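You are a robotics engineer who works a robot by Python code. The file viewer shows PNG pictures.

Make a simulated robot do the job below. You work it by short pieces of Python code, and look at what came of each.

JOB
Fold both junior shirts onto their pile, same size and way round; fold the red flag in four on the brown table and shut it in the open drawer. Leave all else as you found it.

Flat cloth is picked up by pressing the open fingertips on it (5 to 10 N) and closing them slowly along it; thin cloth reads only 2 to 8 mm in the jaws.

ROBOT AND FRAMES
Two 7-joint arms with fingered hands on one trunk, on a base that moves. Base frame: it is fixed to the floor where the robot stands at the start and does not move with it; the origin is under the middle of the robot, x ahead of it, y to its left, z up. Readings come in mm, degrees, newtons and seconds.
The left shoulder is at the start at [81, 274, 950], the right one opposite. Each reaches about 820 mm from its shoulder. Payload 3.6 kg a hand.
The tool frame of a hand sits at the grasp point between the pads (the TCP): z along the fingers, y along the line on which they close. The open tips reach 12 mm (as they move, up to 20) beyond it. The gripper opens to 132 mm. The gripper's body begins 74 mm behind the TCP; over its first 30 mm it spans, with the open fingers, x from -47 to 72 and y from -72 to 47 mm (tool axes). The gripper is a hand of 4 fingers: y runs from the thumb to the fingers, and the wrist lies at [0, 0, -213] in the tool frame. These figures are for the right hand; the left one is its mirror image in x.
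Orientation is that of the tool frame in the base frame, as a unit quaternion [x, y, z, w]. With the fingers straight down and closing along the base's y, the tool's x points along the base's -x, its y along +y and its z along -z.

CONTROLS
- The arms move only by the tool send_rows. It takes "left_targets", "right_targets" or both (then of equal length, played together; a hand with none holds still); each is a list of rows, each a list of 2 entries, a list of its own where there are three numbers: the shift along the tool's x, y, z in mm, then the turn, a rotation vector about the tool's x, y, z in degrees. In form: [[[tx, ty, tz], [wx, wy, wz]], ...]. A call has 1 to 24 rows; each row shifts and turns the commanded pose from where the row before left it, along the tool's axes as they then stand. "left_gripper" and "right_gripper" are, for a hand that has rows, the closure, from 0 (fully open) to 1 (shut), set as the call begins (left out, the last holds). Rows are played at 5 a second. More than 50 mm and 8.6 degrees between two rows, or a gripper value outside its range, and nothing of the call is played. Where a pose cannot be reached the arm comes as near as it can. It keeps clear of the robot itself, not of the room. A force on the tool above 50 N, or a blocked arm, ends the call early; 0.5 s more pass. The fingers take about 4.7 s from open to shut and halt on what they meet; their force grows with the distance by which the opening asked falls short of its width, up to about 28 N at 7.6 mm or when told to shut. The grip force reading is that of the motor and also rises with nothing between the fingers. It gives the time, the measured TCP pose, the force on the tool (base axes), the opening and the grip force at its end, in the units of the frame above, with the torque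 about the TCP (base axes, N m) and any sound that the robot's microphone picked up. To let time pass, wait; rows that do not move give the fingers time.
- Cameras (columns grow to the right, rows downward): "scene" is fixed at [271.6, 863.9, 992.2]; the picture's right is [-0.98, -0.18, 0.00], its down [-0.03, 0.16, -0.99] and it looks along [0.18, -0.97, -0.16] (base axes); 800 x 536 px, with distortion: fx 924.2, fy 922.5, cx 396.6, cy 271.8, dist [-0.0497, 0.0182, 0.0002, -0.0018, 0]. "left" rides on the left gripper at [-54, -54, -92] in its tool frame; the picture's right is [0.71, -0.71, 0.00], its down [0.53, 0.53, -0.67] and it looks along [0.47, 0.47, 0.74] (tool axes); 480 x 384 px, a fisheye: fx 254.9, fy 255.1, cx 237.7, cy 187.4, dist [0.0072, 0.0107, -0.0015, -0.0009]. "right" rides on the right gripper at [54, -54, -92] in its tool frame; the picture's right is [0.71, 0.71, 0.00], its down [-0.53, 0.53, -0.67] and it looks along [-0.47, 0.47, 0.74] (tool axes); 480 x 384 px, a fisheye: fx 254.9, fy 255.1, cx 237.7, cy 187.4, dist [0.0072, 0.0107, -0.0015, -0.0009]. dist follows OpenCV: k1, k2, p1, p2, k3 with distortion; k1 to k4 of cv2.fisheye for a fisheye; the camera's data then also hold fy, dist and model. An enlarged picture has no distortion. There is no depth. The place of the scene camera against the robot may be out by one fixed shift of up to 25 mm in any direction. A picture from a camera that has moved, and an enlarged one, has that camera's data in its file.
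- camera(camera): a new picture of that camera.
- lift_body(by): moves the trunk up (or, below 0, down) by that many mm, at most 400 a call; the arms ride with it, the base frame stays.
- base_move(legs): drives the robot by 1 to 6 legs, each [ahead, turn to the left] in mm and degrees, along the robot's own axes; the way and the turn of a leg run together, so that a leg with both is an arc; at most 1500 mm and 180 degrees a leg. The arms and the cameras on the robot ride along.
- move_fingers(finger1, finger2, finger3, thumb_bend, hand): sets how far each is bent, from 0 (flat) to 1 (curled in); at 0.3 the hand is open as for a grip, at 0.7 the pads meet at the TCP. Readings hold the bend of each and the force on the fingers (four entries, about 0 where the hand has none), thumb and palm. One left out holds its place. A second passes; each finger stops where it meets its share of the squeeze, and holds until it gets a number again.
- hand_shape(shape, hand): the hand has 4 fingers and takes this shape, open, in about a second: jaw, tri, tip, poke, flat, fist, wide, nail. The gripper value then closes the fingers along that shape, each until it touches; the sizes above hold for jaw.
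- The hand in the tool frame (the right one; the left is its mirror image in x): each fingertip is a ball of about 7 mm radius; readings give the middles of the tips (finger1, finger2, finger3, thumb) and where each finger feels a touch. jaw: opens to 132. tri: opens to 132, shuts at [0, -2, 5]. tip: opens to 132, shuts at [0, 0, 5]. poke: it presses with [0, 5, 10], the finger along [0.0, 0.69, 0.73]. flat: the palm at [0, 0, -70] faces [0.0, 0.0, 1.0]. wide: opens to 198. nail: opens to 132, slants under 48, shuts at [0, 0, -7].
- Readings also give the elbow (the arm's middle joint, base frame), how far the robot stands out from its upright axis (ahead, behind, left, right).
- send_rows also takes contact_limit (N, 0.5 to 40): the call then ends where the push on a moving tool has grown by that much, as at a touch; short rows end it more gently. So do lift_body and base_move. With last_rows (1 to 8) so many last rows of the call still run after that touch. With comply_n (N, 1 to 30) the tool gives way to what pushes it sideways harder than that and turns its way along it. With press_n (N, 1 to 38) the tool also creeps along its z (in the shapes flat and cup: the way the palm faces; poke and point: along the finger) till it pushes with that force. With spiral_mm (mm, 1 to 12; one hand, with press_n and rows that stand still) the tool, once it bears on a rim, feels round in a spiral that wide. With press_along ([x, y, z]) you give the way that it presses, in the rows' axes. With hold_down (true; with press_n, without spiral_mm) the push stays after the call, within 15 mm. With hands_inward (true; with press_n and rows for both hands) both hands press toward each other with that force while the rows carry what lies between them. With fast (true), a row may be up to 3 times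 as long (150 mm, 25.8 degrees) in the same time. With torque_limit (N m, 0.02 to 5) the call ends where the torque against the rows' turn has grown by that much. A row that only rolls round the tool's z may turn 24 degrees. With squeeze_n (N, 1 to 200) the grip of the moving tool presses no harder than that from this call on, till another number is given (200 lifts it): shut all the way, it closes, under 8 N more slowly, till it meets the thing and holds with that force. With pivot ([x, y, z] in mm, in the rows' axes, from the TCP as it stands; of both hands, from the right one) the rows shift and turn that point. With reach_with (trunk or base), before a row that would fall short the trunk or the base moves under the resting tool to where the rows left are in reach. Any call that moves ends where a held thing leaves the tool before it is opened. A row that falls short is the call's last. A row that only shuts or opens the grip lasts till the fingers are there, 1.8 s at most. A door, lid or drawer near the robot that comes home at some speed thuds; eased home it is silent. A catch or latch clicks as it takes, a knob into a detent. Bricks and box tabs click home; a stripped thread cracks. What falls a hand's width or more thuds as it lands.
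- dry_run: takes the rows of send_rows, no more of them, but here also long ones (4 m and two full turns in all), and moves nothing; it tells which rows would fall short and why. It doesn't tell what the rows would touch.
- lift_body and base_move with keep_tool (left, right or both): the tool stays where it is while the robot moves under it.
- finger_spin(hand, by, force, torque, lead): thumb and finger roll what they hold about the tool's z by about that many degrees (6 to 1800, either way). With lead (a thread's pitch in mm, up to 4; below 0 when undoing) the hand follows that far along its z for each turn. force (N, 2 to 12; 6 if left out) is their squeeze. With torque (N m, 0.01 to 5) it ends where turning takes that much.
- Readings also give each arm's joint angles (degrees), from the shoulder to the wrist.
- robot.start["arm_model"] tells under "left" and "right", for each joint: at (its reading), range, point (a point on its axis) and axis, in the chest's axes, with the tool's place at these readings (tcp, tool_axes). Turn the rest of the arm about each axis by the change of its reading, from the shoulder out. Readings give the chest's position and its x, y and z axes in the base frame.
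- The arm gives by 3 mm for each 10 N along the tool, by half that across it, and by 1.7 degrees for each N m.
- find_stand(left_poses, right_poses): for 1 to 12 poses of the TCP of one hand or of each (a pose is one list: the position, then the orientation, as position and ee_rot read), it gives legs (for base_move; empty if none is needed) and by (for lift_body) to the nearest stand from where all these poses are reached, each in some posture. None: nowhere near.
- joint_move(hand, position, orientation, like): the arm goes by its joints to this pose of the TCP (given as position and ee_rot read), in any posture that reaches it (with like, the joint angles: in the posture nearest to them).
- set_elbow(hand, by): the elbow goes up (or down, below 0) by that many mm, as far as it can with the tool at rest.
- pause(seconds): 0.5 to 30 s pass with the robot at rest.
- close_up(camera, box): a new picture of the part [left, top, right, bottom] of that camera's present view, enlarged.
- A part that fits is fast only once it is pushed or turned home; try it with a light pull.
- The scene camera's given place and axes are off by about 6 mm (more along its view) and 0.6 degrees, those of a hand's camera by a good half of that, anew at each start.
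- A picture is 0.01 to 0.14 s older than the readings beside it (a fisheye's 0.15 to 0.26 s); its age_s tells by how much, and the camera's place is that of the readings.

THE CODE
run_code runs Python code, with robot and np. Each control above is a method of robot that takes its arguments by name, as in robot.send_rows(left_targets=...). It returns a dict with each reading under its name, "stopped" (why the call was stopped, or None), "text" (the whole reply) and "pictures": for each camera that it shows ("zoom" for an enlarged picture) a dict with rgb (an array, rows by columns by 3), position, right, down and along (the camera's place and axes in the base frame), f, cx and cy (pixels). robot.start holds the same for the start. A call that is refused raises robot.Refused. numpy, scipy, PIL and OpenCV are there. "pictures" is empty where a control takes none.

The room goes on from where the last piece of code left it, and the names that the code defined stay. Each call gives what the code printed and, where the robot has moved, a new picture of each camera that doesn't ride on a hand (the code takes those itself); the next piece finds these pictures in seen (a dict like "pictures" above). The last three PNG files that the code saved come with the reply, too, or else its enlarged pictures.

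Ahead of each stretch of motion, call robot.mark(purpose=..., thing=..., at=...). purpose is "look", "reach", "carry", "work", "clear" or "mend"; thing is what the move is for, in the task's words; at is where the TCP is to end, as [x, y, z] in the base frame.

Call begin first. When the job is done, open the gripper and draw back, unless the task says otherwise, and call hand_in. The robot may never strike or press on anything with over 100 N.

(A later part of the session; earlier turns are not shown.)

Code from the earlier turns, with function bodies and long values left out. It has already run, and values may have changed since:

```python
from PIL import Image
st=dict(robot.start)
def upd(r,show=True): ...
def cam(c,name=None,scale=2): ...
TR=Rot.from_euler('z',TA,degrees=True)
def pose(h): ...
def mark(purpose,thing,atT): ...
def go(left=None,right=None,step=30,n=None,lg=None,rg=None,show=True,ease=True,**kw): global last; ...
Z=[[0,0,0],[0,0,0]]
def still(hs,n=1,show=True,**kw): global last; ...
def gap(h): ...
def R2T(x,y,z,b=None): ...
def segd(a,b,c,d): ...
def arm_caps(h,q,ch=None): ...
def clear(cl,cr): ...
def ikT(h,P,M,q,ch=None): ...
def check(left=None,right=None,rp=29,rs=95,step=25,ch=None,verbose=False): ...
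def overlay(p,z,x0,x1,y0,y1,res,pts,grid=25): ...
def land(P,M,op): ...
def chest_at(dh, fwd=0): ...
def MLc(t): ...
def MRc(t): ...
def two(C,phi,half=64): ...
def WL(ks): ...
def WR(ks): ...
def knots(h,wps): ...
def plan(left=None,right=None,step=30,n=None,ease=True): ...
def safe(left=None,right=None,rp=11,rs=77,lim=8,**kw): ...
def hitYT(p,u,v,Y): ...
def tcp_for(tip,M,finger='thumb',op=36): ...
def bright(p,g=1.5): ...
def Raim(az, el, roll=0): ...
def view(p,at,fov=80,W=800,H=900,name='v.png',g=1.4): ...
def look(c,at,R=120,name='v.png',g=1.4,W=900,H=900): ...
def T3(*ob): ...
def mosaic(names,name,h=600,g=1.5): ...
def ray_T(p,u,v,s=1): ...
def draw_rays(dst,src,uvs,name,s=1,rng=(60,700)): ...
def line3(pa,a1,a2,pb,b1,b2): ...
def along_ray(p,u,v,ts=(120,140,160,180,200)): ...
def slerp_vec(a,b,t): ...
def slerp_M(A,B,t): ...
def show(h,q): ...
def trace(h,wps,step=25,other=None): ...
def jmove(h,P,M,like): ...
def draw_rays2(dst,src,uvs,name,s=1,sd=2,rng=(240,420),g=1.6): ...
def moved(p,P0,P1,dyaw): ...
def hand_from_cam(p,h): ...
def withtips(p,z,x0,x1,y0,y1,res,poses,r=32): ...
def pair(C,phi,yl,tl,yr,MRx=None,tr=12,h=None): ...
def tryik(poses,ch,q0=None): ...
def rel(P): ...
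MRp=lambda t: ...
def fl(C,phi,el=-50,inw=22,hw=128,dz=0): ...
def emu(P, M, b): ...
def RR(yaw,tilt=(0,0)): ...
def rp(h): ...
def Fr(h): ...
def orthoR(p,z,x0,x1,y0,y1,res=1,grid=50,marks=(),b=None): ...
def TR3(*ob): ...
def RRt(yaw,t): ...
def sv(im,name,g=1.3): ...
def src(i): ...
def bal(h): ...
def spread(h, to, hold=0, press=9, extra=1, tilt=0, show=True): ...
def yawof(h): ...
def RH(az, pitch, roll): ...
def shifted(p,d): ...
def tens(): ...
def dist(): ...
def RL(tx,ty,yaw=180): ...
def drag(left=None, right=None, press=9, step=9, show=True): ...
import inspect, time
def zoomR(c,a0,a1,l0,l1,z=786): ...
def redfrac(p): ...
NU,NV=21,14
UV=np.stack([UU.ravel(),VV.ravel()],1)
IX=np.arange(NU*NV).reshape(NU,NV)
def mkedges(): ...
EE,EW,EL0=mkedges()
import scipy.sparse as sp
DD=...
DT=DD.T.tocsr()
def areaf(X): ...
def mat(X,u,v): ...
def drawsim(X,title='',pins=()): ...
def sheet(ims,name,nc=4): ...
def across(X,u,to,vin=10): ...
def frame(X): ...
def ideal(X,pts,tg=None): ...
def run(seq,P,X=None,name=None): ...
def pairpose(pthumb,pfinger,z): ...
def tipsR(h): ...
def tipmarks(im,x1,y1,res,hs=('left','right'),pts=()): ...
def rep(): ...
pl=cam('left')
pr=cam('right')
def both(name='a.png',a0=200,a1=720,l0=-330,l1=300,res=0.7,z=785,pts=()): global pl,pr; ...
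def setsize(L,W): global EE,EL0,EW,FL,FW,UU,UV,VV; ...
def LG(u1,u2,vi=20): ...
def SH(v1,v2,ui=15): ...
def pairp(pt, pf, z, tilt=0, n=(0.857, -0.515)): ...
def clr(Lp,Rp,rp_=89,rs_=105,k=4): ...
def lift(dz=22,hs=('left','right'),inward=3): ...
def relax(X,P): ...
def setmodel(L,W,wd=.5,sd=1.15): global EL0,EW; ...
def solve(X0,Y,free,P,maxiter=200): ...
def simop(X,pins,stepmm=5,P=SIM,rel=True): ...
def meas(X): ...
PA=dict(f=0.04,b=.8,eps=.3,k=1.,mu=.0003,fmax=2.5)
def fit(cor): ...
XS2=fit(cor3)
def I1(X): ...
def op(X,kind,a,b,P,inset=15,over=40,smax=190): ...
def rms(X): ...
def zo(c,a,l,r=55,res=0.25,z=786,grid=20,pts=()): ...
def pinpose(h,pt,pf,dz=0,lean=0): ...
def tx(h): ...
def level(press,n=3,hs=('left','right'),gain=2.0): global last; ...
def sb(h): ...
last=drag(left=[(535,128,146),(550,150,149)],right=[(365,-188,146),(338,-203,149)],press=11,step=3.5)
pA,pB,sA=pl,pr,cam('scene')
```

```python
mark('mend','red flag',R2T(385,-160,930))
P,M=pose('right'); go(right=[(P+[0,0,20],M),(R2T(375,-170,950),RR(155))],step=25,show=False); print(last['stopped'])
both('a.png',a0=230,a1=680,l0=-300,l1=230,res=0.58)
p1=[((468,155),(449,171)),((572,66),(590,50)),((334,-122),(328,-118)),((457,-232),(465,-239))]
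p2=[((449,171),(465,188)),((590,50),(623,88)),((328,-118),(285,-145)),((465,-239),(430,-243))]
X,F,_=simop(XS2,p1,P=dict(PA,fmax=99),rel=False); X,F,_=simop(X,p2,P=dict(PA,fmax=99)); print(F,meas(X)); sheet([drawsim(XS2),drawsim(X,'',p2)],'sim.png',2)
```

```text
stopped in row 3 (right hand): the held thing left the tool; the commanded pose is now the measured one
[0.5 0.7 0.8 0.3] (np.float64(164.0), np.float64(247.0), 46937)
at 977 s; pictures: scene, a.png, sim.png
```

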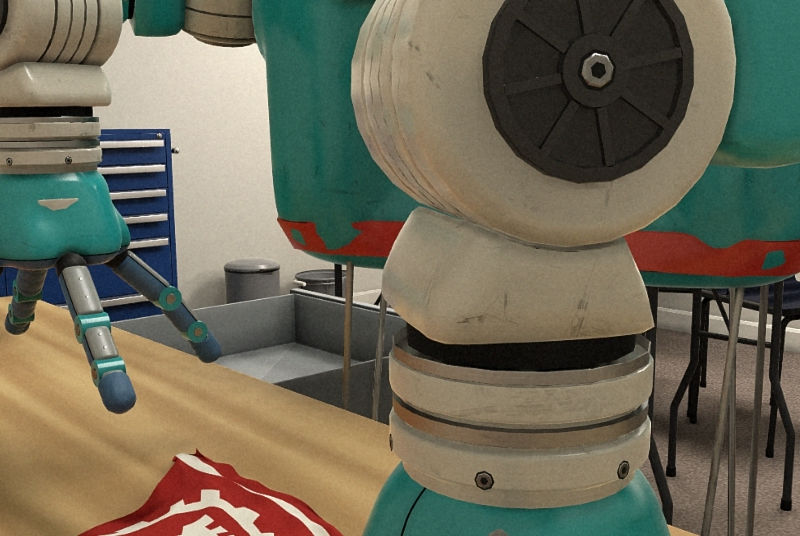

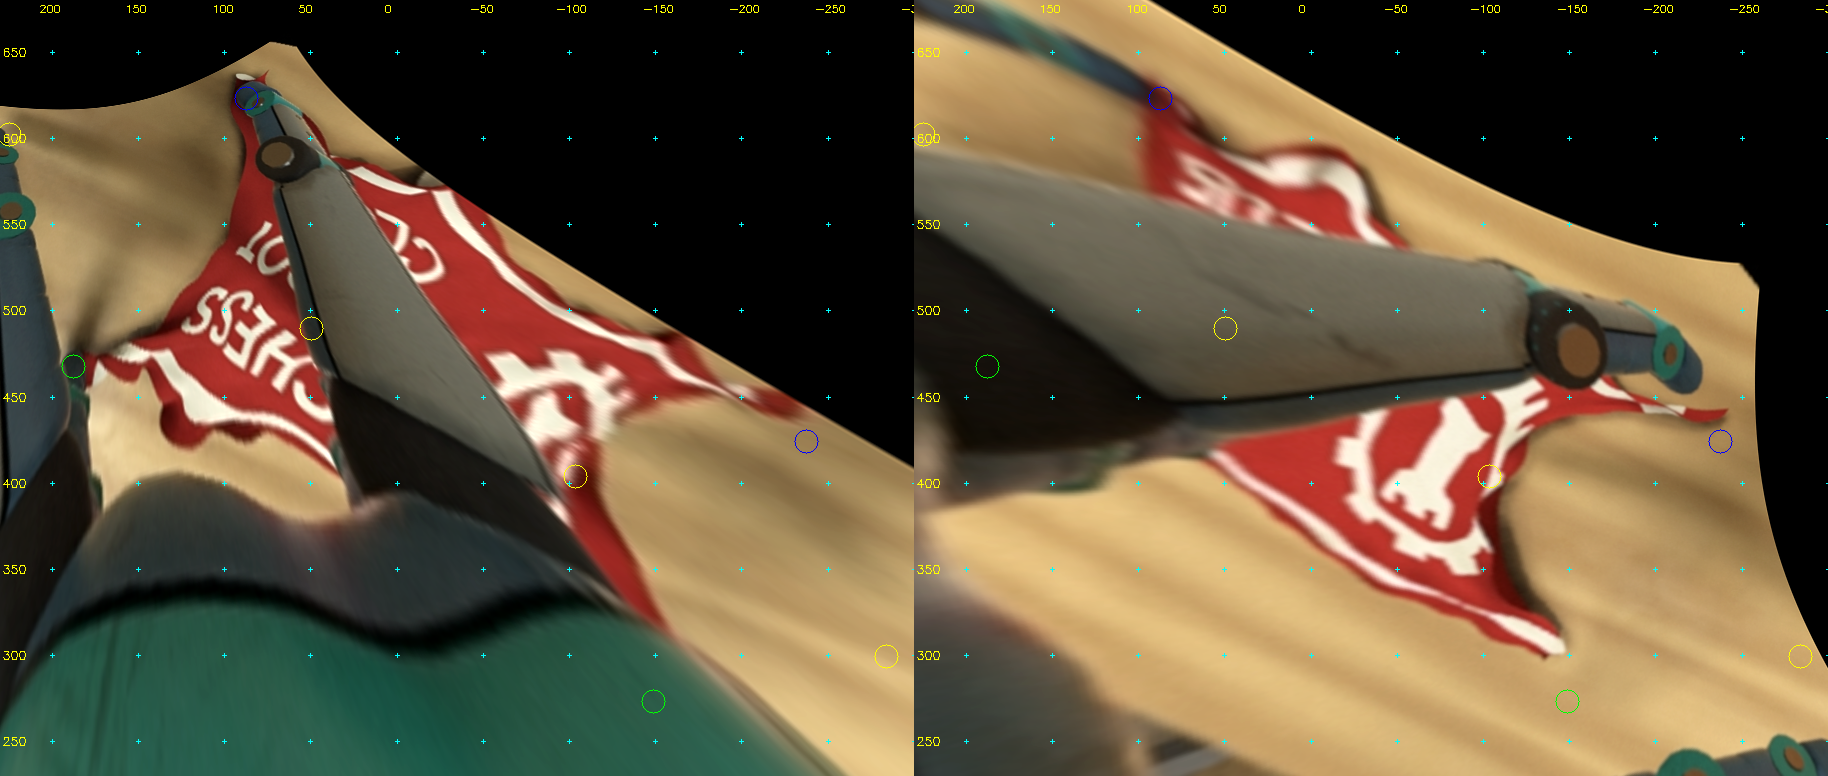

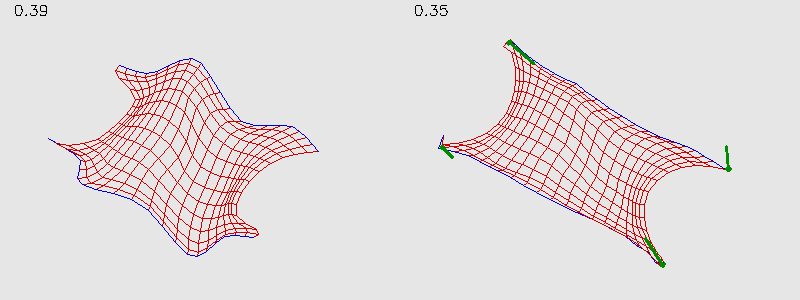

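```python
XS3=X.copy()
def setgrid(nu,nv,L,W,wd=.5):
    global NU,NV,IX,DD,DT
    NU,NV=nu,nv; IX=np.arange(NU*NV).reshape(NU,NV); setmodel(L,W,wd)
    DD=sp.csr_matrix((np.r_[np.ones(len(EE)),-np.ones(len(EE))],(np.r_[np.arange(len(EE)),np.arange(len(EE))],np.r_[EE[:,0],EE[:,1]])),shape=(len(EE),NU*NV)); DT=DD.T.tocsr()
def sub(Xfull,nu,nv,L,W,u0,v0):
    setgrid(21,14,450,300); pts=[(u0+u,v0+v) for u in np.linspace(0,L,nu) for v in np.linspace(0,W,nv)]; Y=np.array([mat(Xfull,*p) for p in pts]); setgrid(nu,nv,L,W); return Y
ims=[]
for fm in (1.0,2.0):
    P=dict(PA,fmax=fm); X=sub(XS3,11,14,225,300,0,0); ims.append(drawsim(X,'half'))
    for o in (('L',10,215),('S',60,240),('L',10,215)):
        r=op(X,*o,P,inset=8,smax=190)
        if r is None: ims.append(drawsim(X,'skip')); continue
        X=r[0]; print(fm,o,r[1],round(areaf(X),2),I1(X)); ims.append(drawsim(X,str(o),r[3]))
for fm in (0.7,1.5):
    P=dict(PA,fmax=fm); X=sub(XS3,11,8,225,150,0,0); ims.append(drawsim(X,'quarter'))
    for o in (('S',8,142),('L',55,170),('S',8,142)):
        r=op(X,*o,P,inset=8,smax=190)
        X=r[0]; print(fm,o,r[1],round(areaf(X),2),I1(X)); ims.append(drawsim(X,str(o),r[3]))
sheet(ims,'sim.png'); setgrid(21,14,450,300)
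```

```text
1.0 ('L', 10, 215) [1.1 0.8 1.2 0.9] 0.4 0.581
1.0 ('S', 60, 240) [1.2 0.7 1.1 0.8] 0.42 0.618
1.0 ('L', 10, 215) [1.  1.  0.8 0.6] 0.46 0.627
2.0 ('L', 10, 215) [2.  1.  2.1 1. ] 0.45 0.638
2.0 ('S', 60, 240) [2.4 1.9 1.8 0.9] 0.48 0.679
2.0 ('L', 10, 215) [0.8 2.1 1.1 2.1] 0.54 0.705
0.7 ('S', 8, 142) [3.6 3.5 0.4 0.5] 0.45 0.578
0.7 ('L', 55, 170) [2.5 0.5 2.3 0.6] 0.43 0.629
0.7 ('S', 8, 142) [2.6 2.5 0.2 0.3] 0.45 0.617
1.5 ('S', 8, 142) [3.6 3.5 0.4 0.5] 0.45 0.578
1.5 ('L', 55, 170) [2.5 0.5 2.3 0.6] 0.43 0.629
1.5 ('S', 8, 142) [2.6 2.5 0.2 0.3] 0.45 0.617
at 977 s; pictures: sim.png
```

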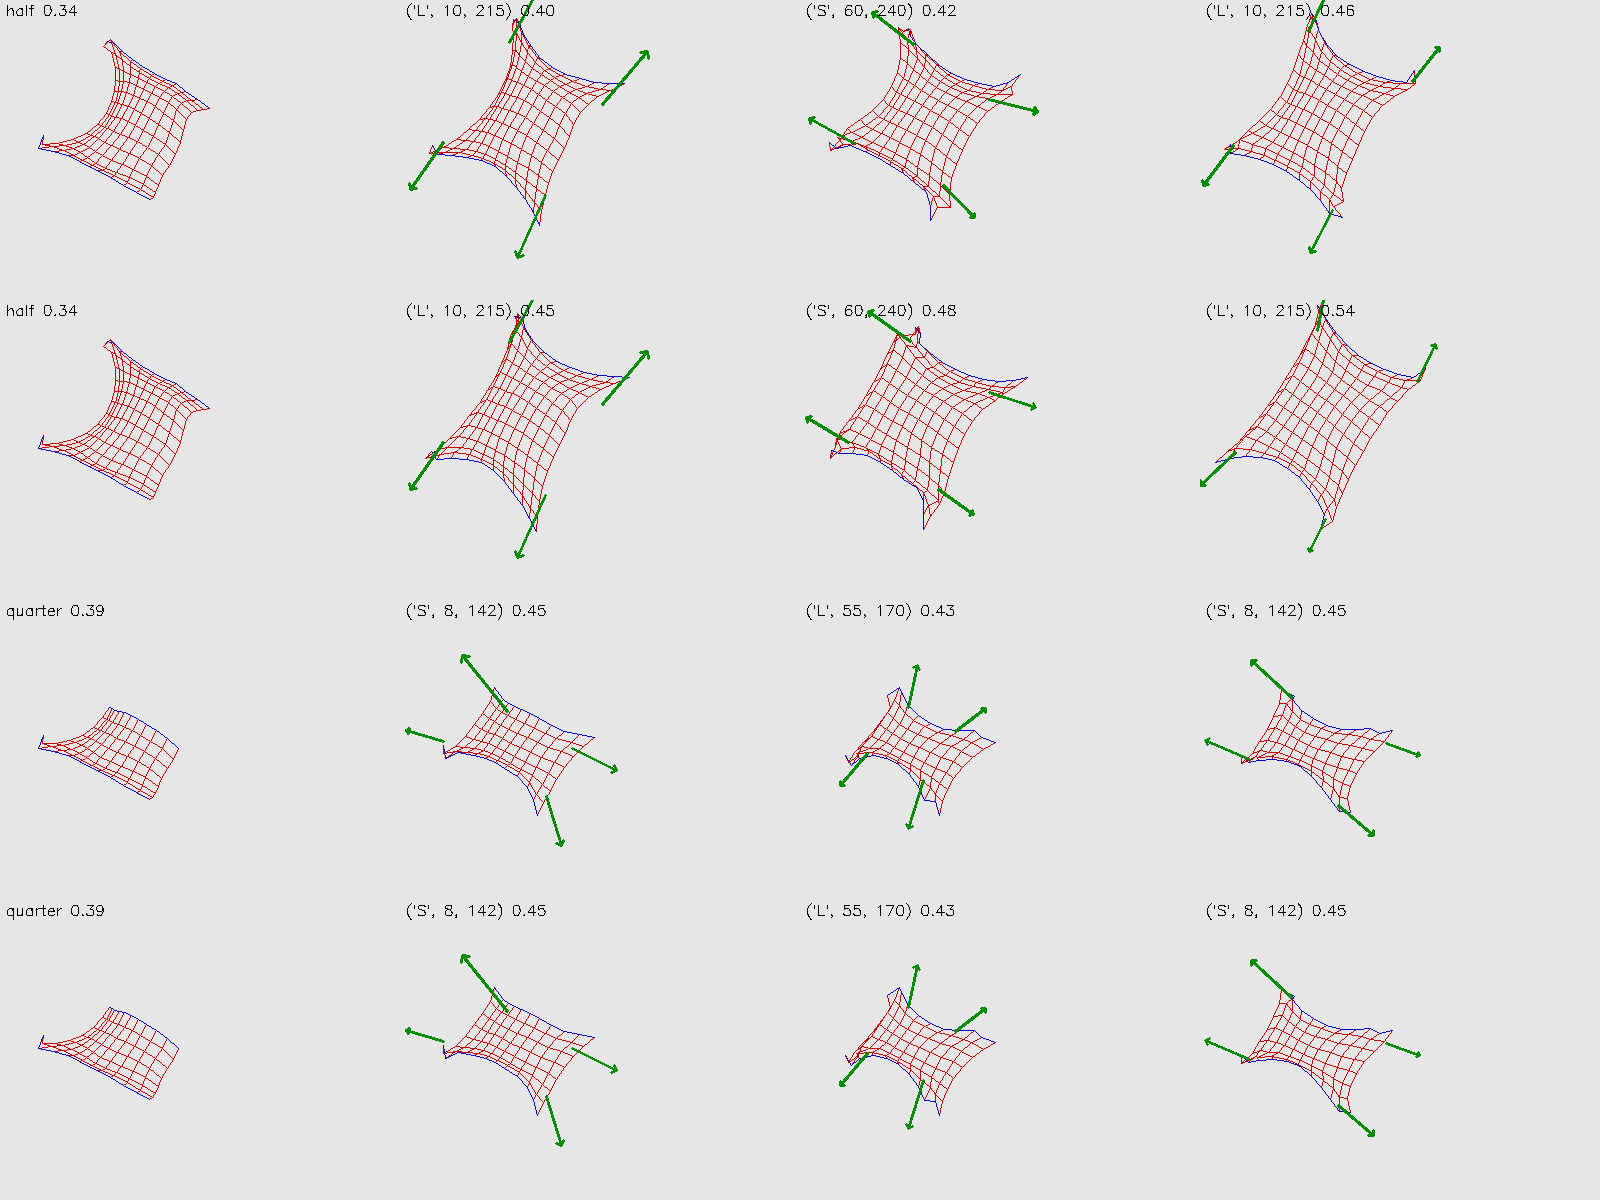

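```python
import os,itertools,multiprocessing as mp
print(os.cpu_count(), len(os.sched_getaffinity(0)))
setgrid(21,14,450,300)
def cell(X,ua,ub,va,vb,P,over=1.06,stepmm=8):
    # four pins on lattice vertices (indices); they go to their true rectangle, a little beyond
    ii=[IX[ua,va],IX[ua,vb],IX[ub,va],IX[ub,vb]]; p=X[ii]; B=UV[ii]-UV[ii].mean(0); B=np.stack([B[:,1],-B[:,0]],1)*over
    A=p-p.mean(0); U,S,Vt=np.linalg.svd(B.T@A); R_=U@np.diag([1,np.linalg.det(U@Vt)])@Vt; T=B@R_+p.mean(0)
    n=max(2,int(np.ceil(np.linalg.norm(T-p,axis=1).max()/stepmm))); free=np.ones(len(X),bool); free[ii]=False; dx=np.zeros_like(X); X=X.copy()
    for it in range(n):
        X0=X; Y=X+dx*.8; Y[ii]=X0[ii]+(T-p)/n; X,g=solve(X0,Y,free,P,120); dx=X-X0; F=np.linalg.norm(g[ii],axis=1)
        if F.max()>P['fmax']: break
    X,_=solve(X,X.copy(),np.ones(len(X),bool),P,120)
    return X,F.round(1),list(zip(p,T))
# sign check of the mirror between material and table axes
Q=XS3.reshape(NU,NV,2); print(Q[0,0],Q[-1,0],Q[0,-1],rms(XS3))
P=dict(PA,fmax=3.0); t=time.time(); X=XS3; ims=[drawsim(X,'now')]
for c in ((0,20,3,10),(0,7,0,7),(0,7,6,13),(7,13,0,7),(7,13,6,13),(13,20,0,7),(13,20,6,13),(0,20,3,10),(6,14,0,13),(0,7,0,13),(13,20,0,13)):
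    X,F,p=cell(X,*c,P); print(c,F,round(areaf(X),2),I1(X),rms(X)); ims.append(drawsim(X,str(c),p))
sheet(ims,'sim.png'); print(time.time()-t)
```

```text
2 2
[481.78 185.27] [ 290.53 -145.44] [623.2   89.29] 50.9
(0, 20, 3, 10) [3.6 3.4 3.5 3.6] 0.4 0.614 47.5
(0, 7, 0, 7) [3.5 3.5 3.6 3.7] 0.44 0.638 47.0
(0, 7, 6, 13) [3.5 3.5 3.7 3.6] 0.51 0.659 46.8
(7, 13, 0, 7) [3.4 3.6 3.5 3.6] 0.52 0.673 51.0
(7, 13, 6, 13) [3.5 3.4 3.6 3.5] 0.55 0.675 50.8
(13, 20, 0, 7) [3.6 3.8 3.5 3.6] 0.6 0.712 50.3
(13, 20, 6, 13) [3.6 3.6 3.5 3.5] 0.65 0.737 44.3
(0, 20, 3, 10) [3.1 3.1 3.1 3.1] 0.61 0.707 35.2
(6, 14, 0, 13) [4.8 4.8 4.7 4.8] 0.63 0.722 41.6
(0, 7, 0, 13) [4.4 4.4 4.5 4.5] 0.7 0.757 36.4
(13, 20, 0, 13) [4.5 4.5 4.4 4.4] 0.75 0.79 32.0
1.531996250152588
at 977 s; pictures: sim.png
```

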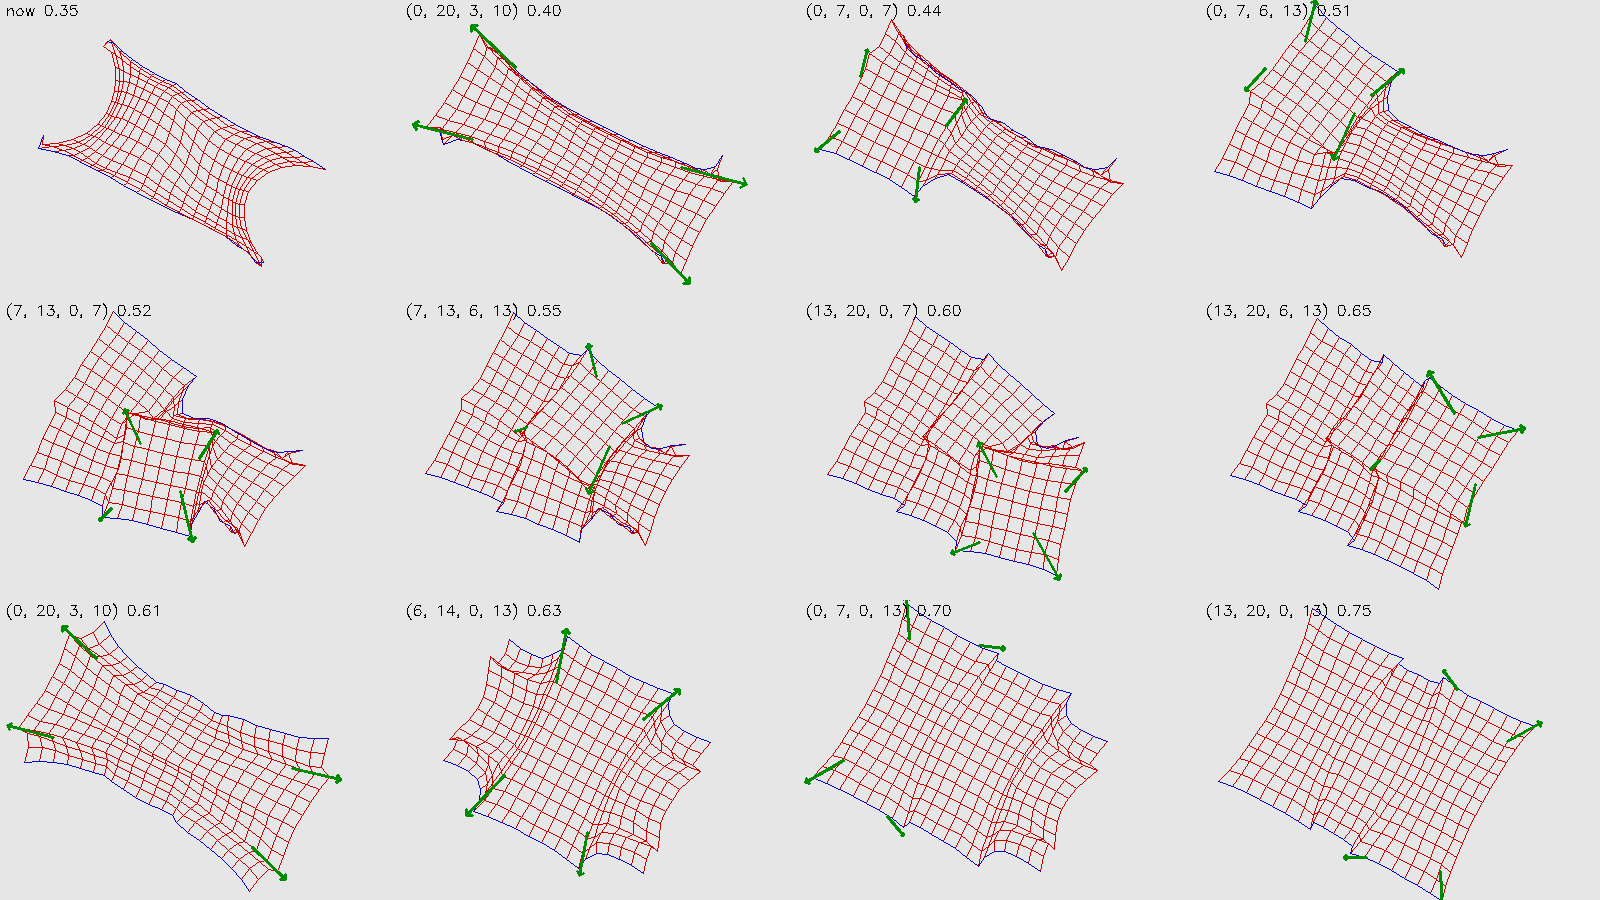

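```python
menu=[(0,20,3,10),(0,20,0,7),(0,20,6,13),(0,7,0,13),(6,14,0,13),(13,20,0,13),(3,11,0,13),(9,17,0,13),(0,8,0,13),(12,20,0,13),(0,10,0,7),(0,10,6,13),(10,20,0,7),(10,20,6,13),(0,10,3,10),(10,20,3,10)]
P=dict(PA,fmax=2.5); t=time.time(); beam=[(0,[],XS3)]; hist=[]
for depth in range(6):
    nb=[]
    for s,seq,X in beam:
        for o in menu:
            if seq and o==seq[-1]: continue
            r=cell(X,*o,P,over=1.05,stepmm=6)[0]; nb.append((-areaf(r)-I1(r)+rms(r)/200,seq+[o],r))
    nb.sort(key=lambda x:x[0]); beam=nb[:4]; hist.append(beam)
    for s,seq,X in beam[:2]: print(depth,rms(X),I1(X),round(areaf(X),2),seq)
sheet([drawsim(b[2],str(d)) for d,B_ in enumerate(hist) for b in B_[:2]],'sim.png',4); print(time.time()-t)
```

```text
0 53.2 0.607 0.47 [(0, 8, 0, 13)]
0 52.5 0.593 0.48 [(12, 20, 0, 13)]
1 51.6 0.69 0.59 [(12, 20, 0, 13), (0, 8, 0, 13)]
1 52.7 0.685 0.59 [(0, 8, 0, 13), (12, 20, 0, 13)]
2 40.5 0.692 0.62 [(12, 20, 0, 13), (0, 8, 0, 13), (6, 14, 0, 13)]
2 39.2 0.696 0.6 [(12, 20, 0, 13), (0, 8, 0, 13), (0, 20, 6, 13)]
3 34.0 0.706 0.62 [(12, 20, 0, 13), (0, 8, 0, 13), (6, 14, 0, 13), (0, 20, 6, 13)]
3 34.5 0.704 0.62 [(13, 20, 0, 13), (0, 8, 0, 13), (6, 14, 0, 13), (0, 20, 6, 13)]
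4 33.5 0.724 0.65 [(13, 20, 0, 13), (0, 8, 0, 13), (6, 14, 0, 13), (0, 20, 6, 13), (10, 20, 0, 7)]
4 31.4 0.714 0.64 [(12, 20, 0, 13), (0, 8, 0, 13), (6, 14, 0, 13), (0, 20, 6, 13), (0, 20, 0, 7)]
5 35.2 0.742 0.67 [(13, 20, 0, 13), (0, 8, 0, 13), (6, 14, 0, 13), (0, 20, 6, 13), (10, 20, 0, 7), (0, 8, 0, 13)]
5 30.1 0.725 0.66 [(13, 20, 0, 13), (0, 8, 0, 13), (6, 14, 0, 13), (0, 20, 6, 13), (10, 20, 0, 7), (0, 10, 0, 7)]
43.33415985107422
at 977 s; pictures: sim.png
```

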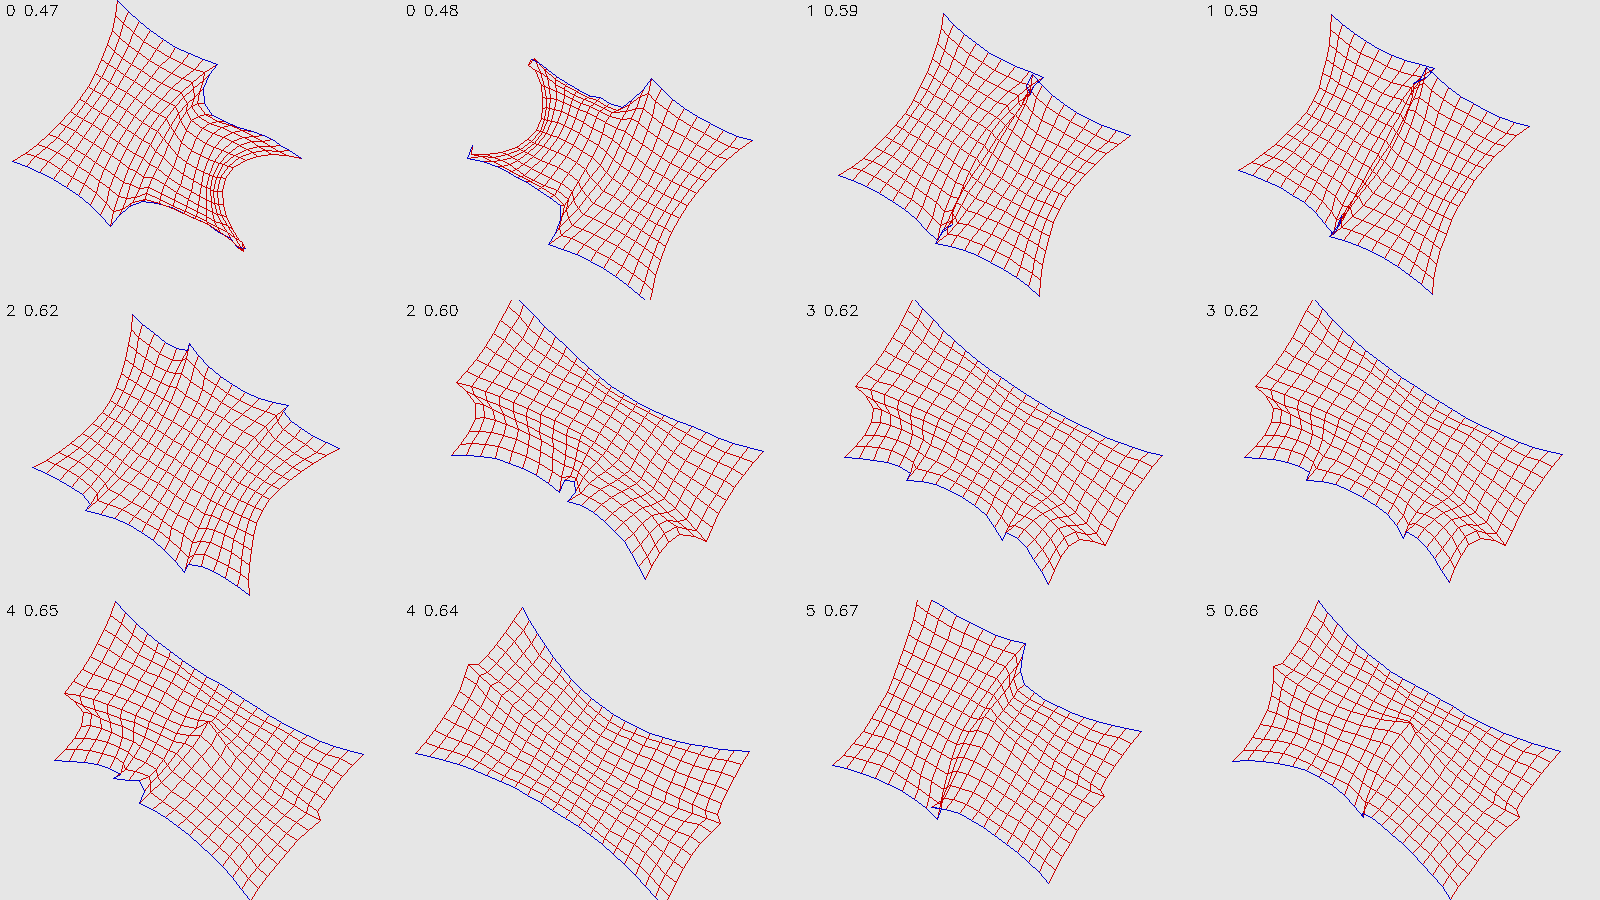

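```python
go(right=[(R2T(440,-190,900),RR(195))],step=28,show=False); print(last['stopped'])
upd(robot.hand_shape(shape='poke',hand='right'),False); print(st['right_fingertips'],st['right_bend'])
```

```text
None
[[18.9, 0.6, -26.3], [-0.7, 18.3, -24.1], [-17.5, -0.4, -23.2], [0.0, 1.8, 4.1]] [0.77, 0.76, 0.77, 0.93]
at 985 s; pictures: scene
```

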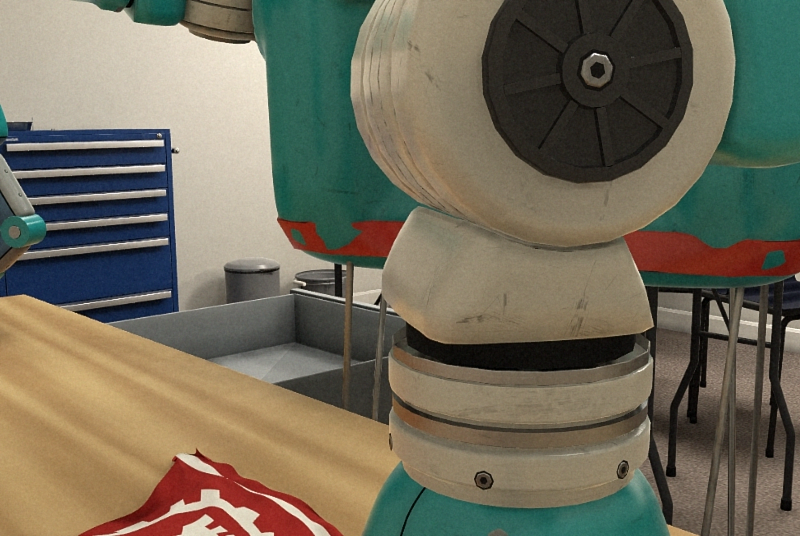

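```python
upd(robot.move_fingers(finger2=0.24,thumb_bend=0.24,hand='right'),False)
mark('mend','red flag',R2T(350,-60,800))
P,M=pose('left'); go(left=[(P+[0,0,22],M)],step=12,show=False); print(last['stopped'])
go(left=[(R2T(450,100,880),RR(180))],step=28,show=False); print(last['stopped'])
upd(robot.hand_shape(shape='poke',hand='left'),False); upd(robot.move_fingers(finger2=0.24,thumb_bend=0.24,hand='left'),False)
safe(left=[(R2T(360,0,900),RR(228))],right=[(R2T(480,-175,900),RR(238))],rp=80,rs=67,step=25)
print(st['left_fingertips'],st['right_fingertips'])
both('a.png',a0=230,a1=680,l0=-300,l1=230,res=0.58)
```

```text
stopped in row 2 (left hand): the held thing left the tool; the commanded pose is now the measured one
None
n 8 hands (76.6, 'sideA', 'sideB', 7) arms (124.1, 'fore', 'fore', 7) ik err 0.0 q end {'left': [90, 25, -73, 104, -90, 90, 144], 'right': [86, 50, -76, 97, -87, 86, 6]}
[7 rows] every row is in reach
t=997.5 stop=None baseT=[-192.8  647.9   23.6] chestz=1096.3
 left: T=[136.7 792.4 900. ] z_ax=[-0.01 -0.   -1.  ] y_ax=[-0.32 -0.95  0.  ] F=[-0.5 -0.   0.2] open=74.8 ff=0.1 q=[90, 25, -72, 104, -90, 90, 144]
 right: T=[316.6 680.  900.3] z_ax=[-0. -0. -1.] y_ax=[-0.15 -0.99  0.  ] F=[-0.4 -0.9 -0.2] open=73.1 ff=0.1 q=[86, 50, -75, 97, -87, 86, 6]
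  >> stops so far: 2, the hardest at 73 N
[[-18.8, 0.0, -26.9], [0.6, 37.2, -3.7], [18.9, 0.1, -27.4], [-0.3, -83.1, -0.1]] [[18.9, -0.3, -27.3], [0.3, 79.5, 2.5], [-19.6, -0.4, -26.1], [-0.2, -81.1, 2.2]]
at 997 s; pictures: scene, a.png
```

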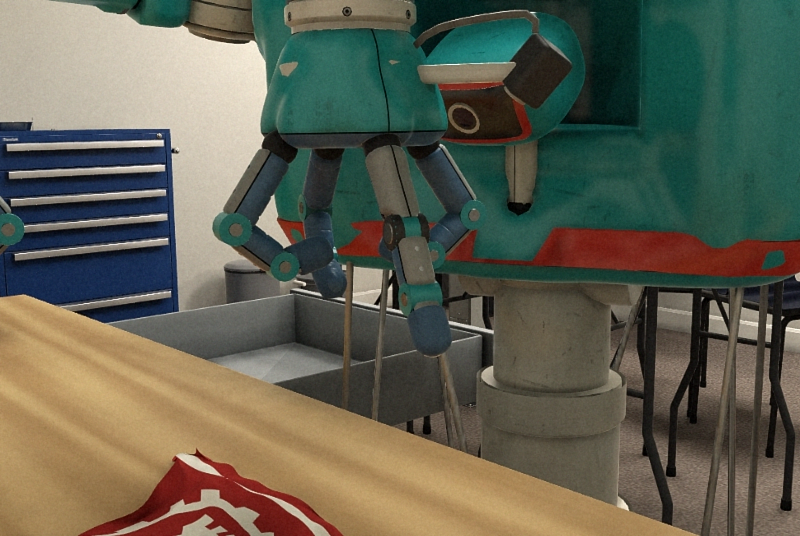

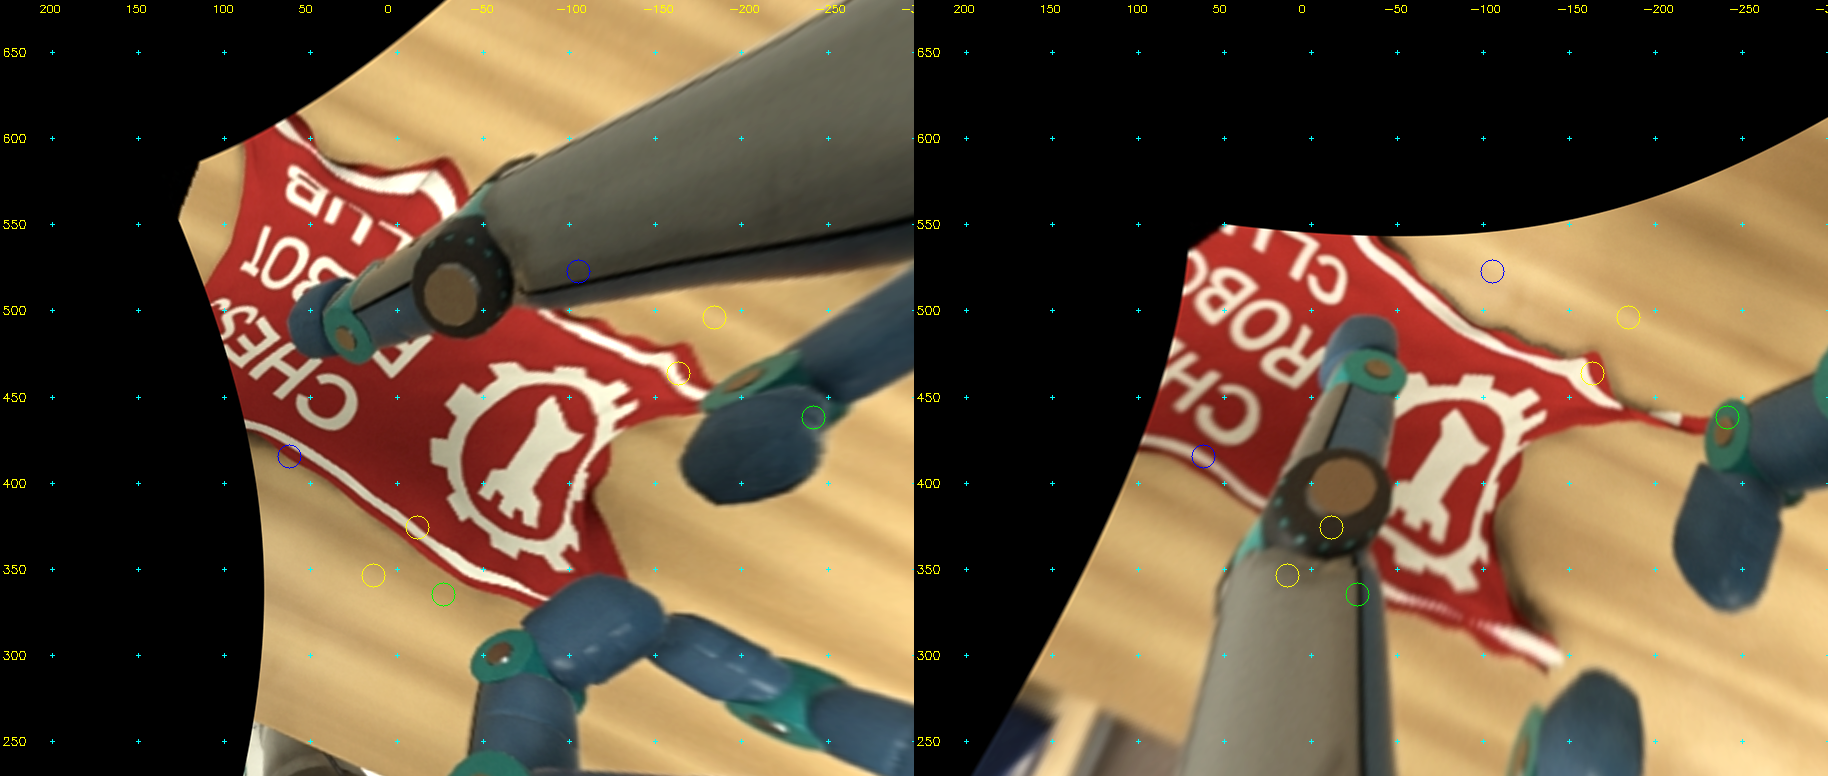

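```python
upd(robot.move_fingers(finger2=0.24,thumb_bend=0.24,hand='left'),False); print(st['left_fingertips'])
T_=st['left_fingertips']; 
Lp=pinpose('left',(388,11),(310,-128),30); Rp=pinpose('right',(503,-83),(436,-228),30)
if gap('left')>150:
    safe(left=[Lp],right=[Rp],rp=82,rs=67,step=18); rep()
    sv(np.vstack([np.hstack([zo('right',500,-85),zo('right',440,-215)]),np.hstack([zo('left',388,10),zo('left',315,-120)])]),'a.png',1.15)
```

```text
[[-18.8, 0.0, -26.9], [0.0, 42.1, 0.2], [18.9, 0.1, -27.4], [-0.3, -83.1, -0.1]]
at 999 s; pictures: scene
```

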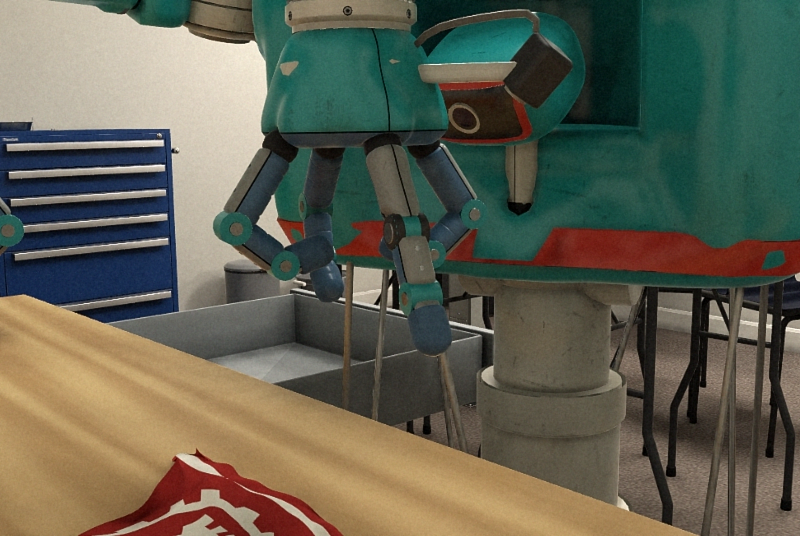

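```python
print(st['left_finger forces'],st['left_bend'],st.get('left_touch'))
go(left=[(R2T(352,-45,860),RR(238))],right=[(R2T(472,-160,860),RR(243))],step=20,show=False,squeeze_n=200); print(st['left_fingertips'],st['left_bend'])
r=upd(robot.move_fingers(finger2=0.24,hand='left'),False); print(st['left_fingertips'],st['left_bend'],r['stopped'])
```

```text
[0.0, 0.0, 0.1, 0.0, 0.1, 0.0] [0.77, 0.49, 0.77, 0.27] [None, None, None, [0.9, -20.6, 11.9]]
[[-18.8, 0.0, -26.9], [-0.1, 62.4, 4.5], [18.9, 0.1, -27.4], [0.3, -80.7, 2.7]] [0.76, 0.36, 0.77, 0.3]
[[-18.8, 0.0, -26.9], [-0.7, 78.4, 3.3], [18.9, 0.1, -27.4], [0.3, -80.7, 2.7]] [0.76, 0.24, 0.77, 0.3] None
at 1001 s; pictures: scene
```

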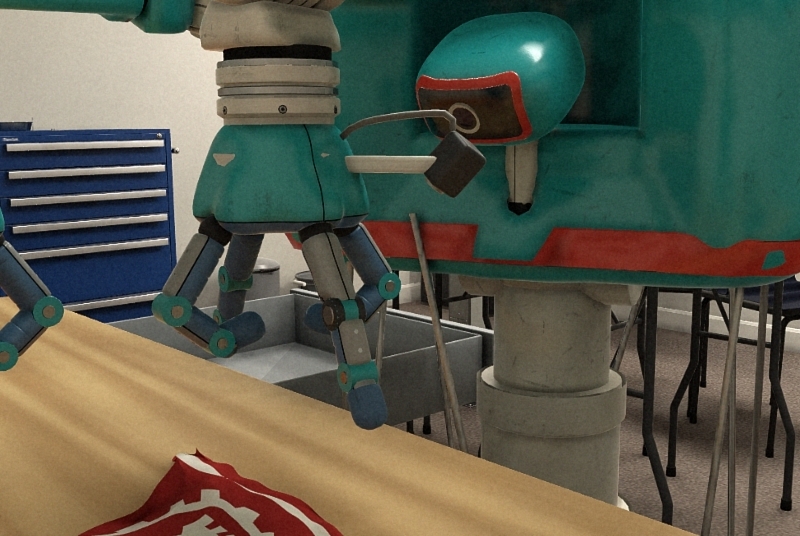

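```python
Lp=pinpose('left',(388,11),(310,-128),26); Rp=pinpose('right',(503,-83),(436,-228),26)
safe(left=[Lp],right=[Rp],rp=82,rs=67,step=14); rep()
sv(np.vstack([np.hstack([zo('right',500,-85),zo('right',440,-215)]),np.hstack([zo('left',388,10),zo('left',315,-120)])]),'a.png',1.15)
```

```text
n 2 hands (16.4, 'sideA', 'sideB', 1) arms (66.4, 'fore', 'fore', 1) ik err 0.0 q end {'left': [86, 12, -80, 92, -99, 84, 157], 'right': [79, 45, -80, 96, -95, 79, 2]}
[2 rows] every row is in reach
t=1002.2 stop=None baseT=[-192.8  647.9   23.6] chestz=1096.3
 left: T=[150.4 732.8 817. ] z_ax=[-0. -0. -1.] y_ax=[-0.1  -0.99  0.  ] F=[-0.4 -0.2  0.3] open=72.8 ff=0.1 q=[86, 12, -80, 92, -99, 84, 158]
 right: T=[299.7 692.5 818. ] z_ax=[-0. -0. -1.] y_ax=[-0.02 -1.    0.  ] F=[-0.3 -0.8 -0.2] open=73.1 ff=0.0 q=[80, 45, -79, 96, -95, 80, 2]
  >> stops so far: 2, the hardest at 73 N
None d 154.6 tens (-0.3, 0.0)
  left [348.6 -59.6 817. ] yaw 240.5 F [-0.4  0.   0.3] tq [ 0.01 -0.08  0.01] [0.0, 0.0, 0.1, 0.0, 0.0, 0.0] [0.76, 0.24, 0.77, 0.3] [[332.3, -50.3, 843.9], [309.3, -127.4, 813.8], [365.0, -68.9, 844.4], [388.6, 10.5, 814.2]]
  right [ 469.2 -156.3  818. ] yaw 245.2 F [-0.6 -0.7 -0.2] tq [ 0.07 -0.08  0.01] [0.1, 0.1, 0.0, 0.0, 0.0, 0.0] [0.77, 0.24, 0.76, 0.31] [[486.6, -163.8, 845.3], [436.2, -228.6, 815.9], [451.6, -147.6, 844.1], [503.0, -82.6, 815.4]]
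at 1002 s; pictures: scene, a.png
```

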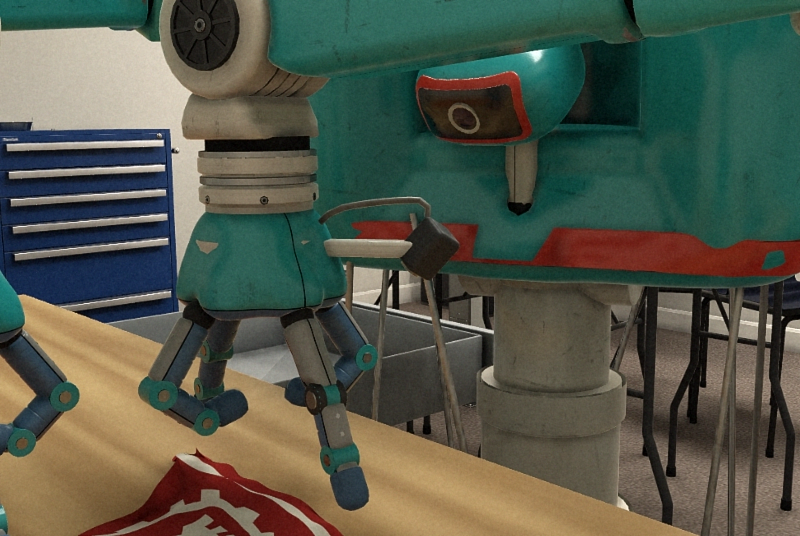

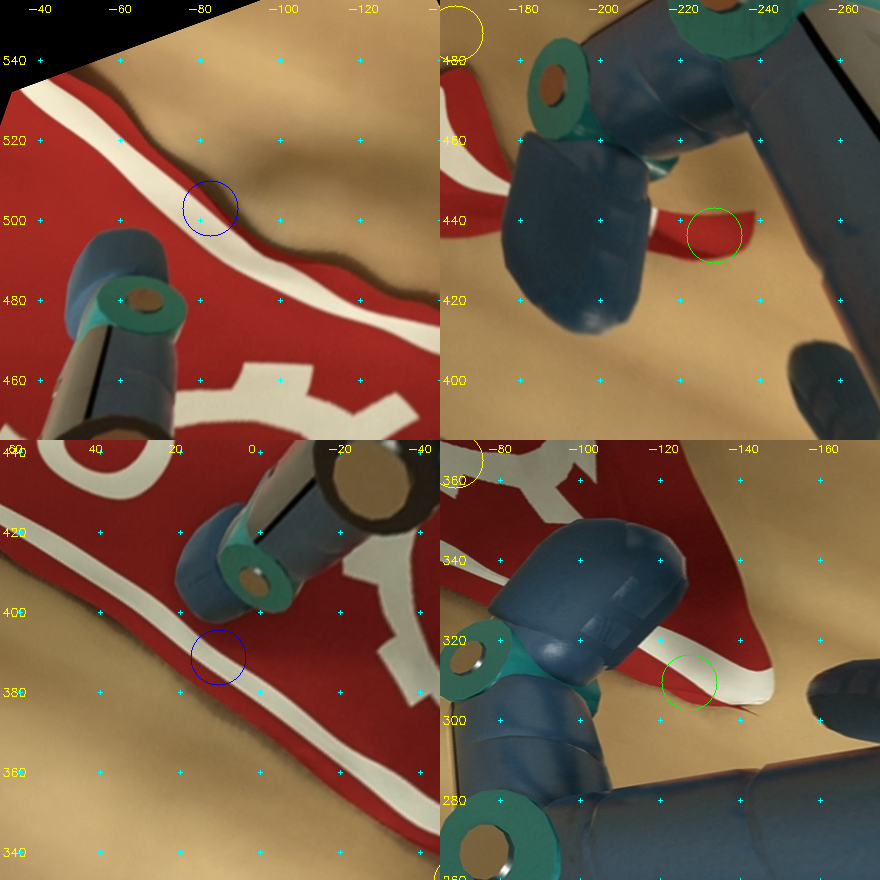

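```python
Lp=pinpose('left',(390,10),(313.5,-128.5),5); Rp=pinpose('right',(495.5,-78.5),(436,-226.5),5)
go(left=[Lp],right=[Rp],step=8,show=False); still(('left','right'),5,press_n=12,show=False); level(13,2,gain=0.8); print(sb('left'),'|',sb('right')); print(tipsR('left')[[3,1]],tipsR('right')[[3,1]])
def corners4(name='a.png',r=45):
    a=tipsR('right'); b=tipsR('left')
    sv(np.vstack([np.hstack([zo('right',*a[3,:2].round(),r=r),zo('right',*a[1,:2].round(),r=r)]),np.hstack([zo('left',*b[3,:2].round(),r=r),zo('left',*b[1,:2].round(),r=r)])]),name,1.15)
corners4()
```

```text
left N11.6 f5.9 t5.7 gap 162 bend [0.76, 0.21, 0.77, 0.3] | right N13.6 f6.4 t7.2 gap 165 bend [0.77, 0.21, 0.76, 0.3]
[[ 389.7   10.5  787.1]
 [ 312.3 -132.2  787.7]] [[ 497.   -75.4  790. ]
 [ 434.9 -228.   789.2]]
at 1006 s; pictures: scene, a.png
```

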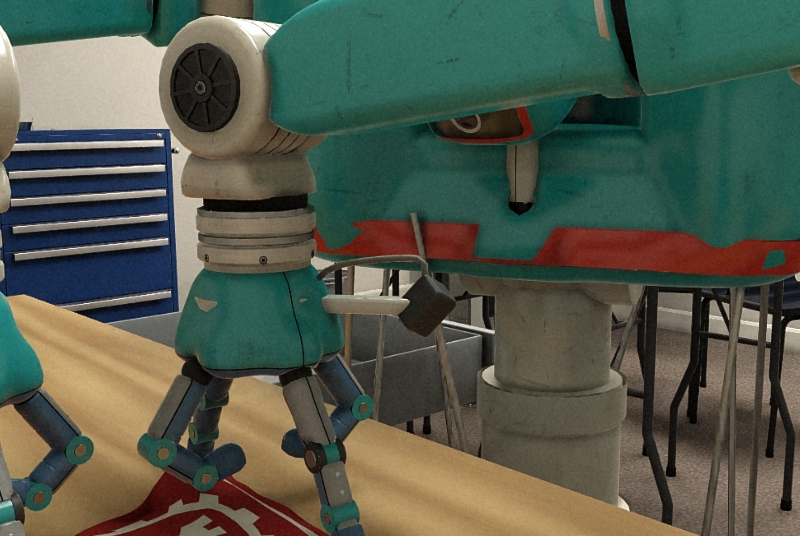

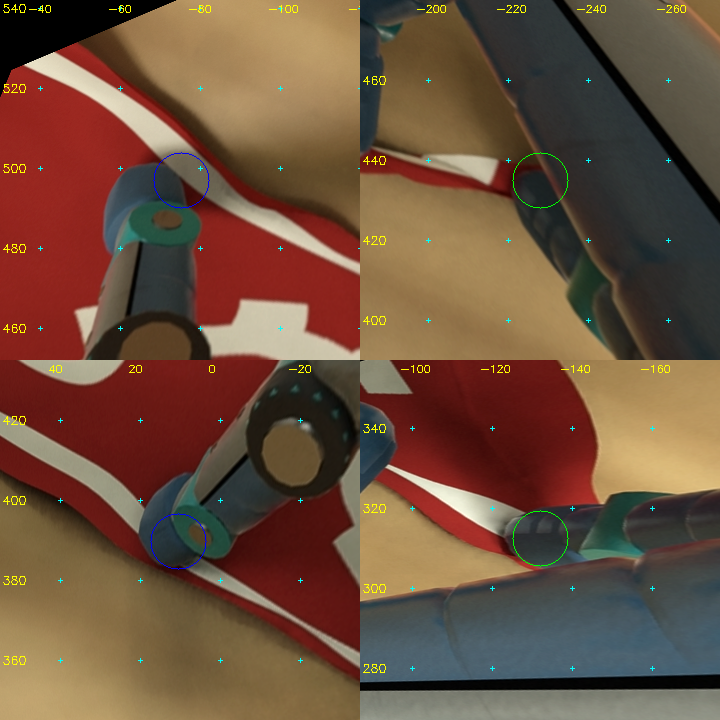

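```python
def widen(bs,press=14,hs=('left','right')):
    for b in bs:
        bb=b if isinstance(b,tuple) else (b,b)
        for h,x in zip(('left','right'),bb):
            if h in hs and x is not None: upd(robot.move_fingers(finger2=x,thumb_bend=x,hand=h),False)
        s=' after '+' | '.join(sb(h)[:32] for h in hs); level(press,3,hs=hs,gain=0.7); print(b,s,'=>',' | '.join(sb(h)[:32] for h in hs))
widen((0.19,0.14,0.09)); corners4(); both('b.png',a0=230,a1=680,l0=-300,l1=230,res=0.58)
```

```text
0.19  after left N5.8 f3.5 t2.3 gap 170 bend | right N8.0 f3.6 t4.4 gap 174 ben => left N13.5 f6.4 t7.1 gap 174 ben | right N12.7 f6.2 t6.5 gap 174 be
0.14  after left N8.8 f3.7 t5.1 gap 180 bend | right N7.6 f3.5 t4.1 gap 183 ben => left N12.2 f5.8 t6.4 gap 181 ben | right N12.9 f7.1 t5.8 gap 186 be
0.09  after left N7.6 f3.6 t4.0 gap 188 bend | right N8.6 f5.8 t2.8 gap 189 ben => left N13.1 f6.6 t6.5 gap 191 ben | right N15.2 f8.3 t6.9 gap 192 be
at 1019 s; pictures: scene, a.png, b.png
```

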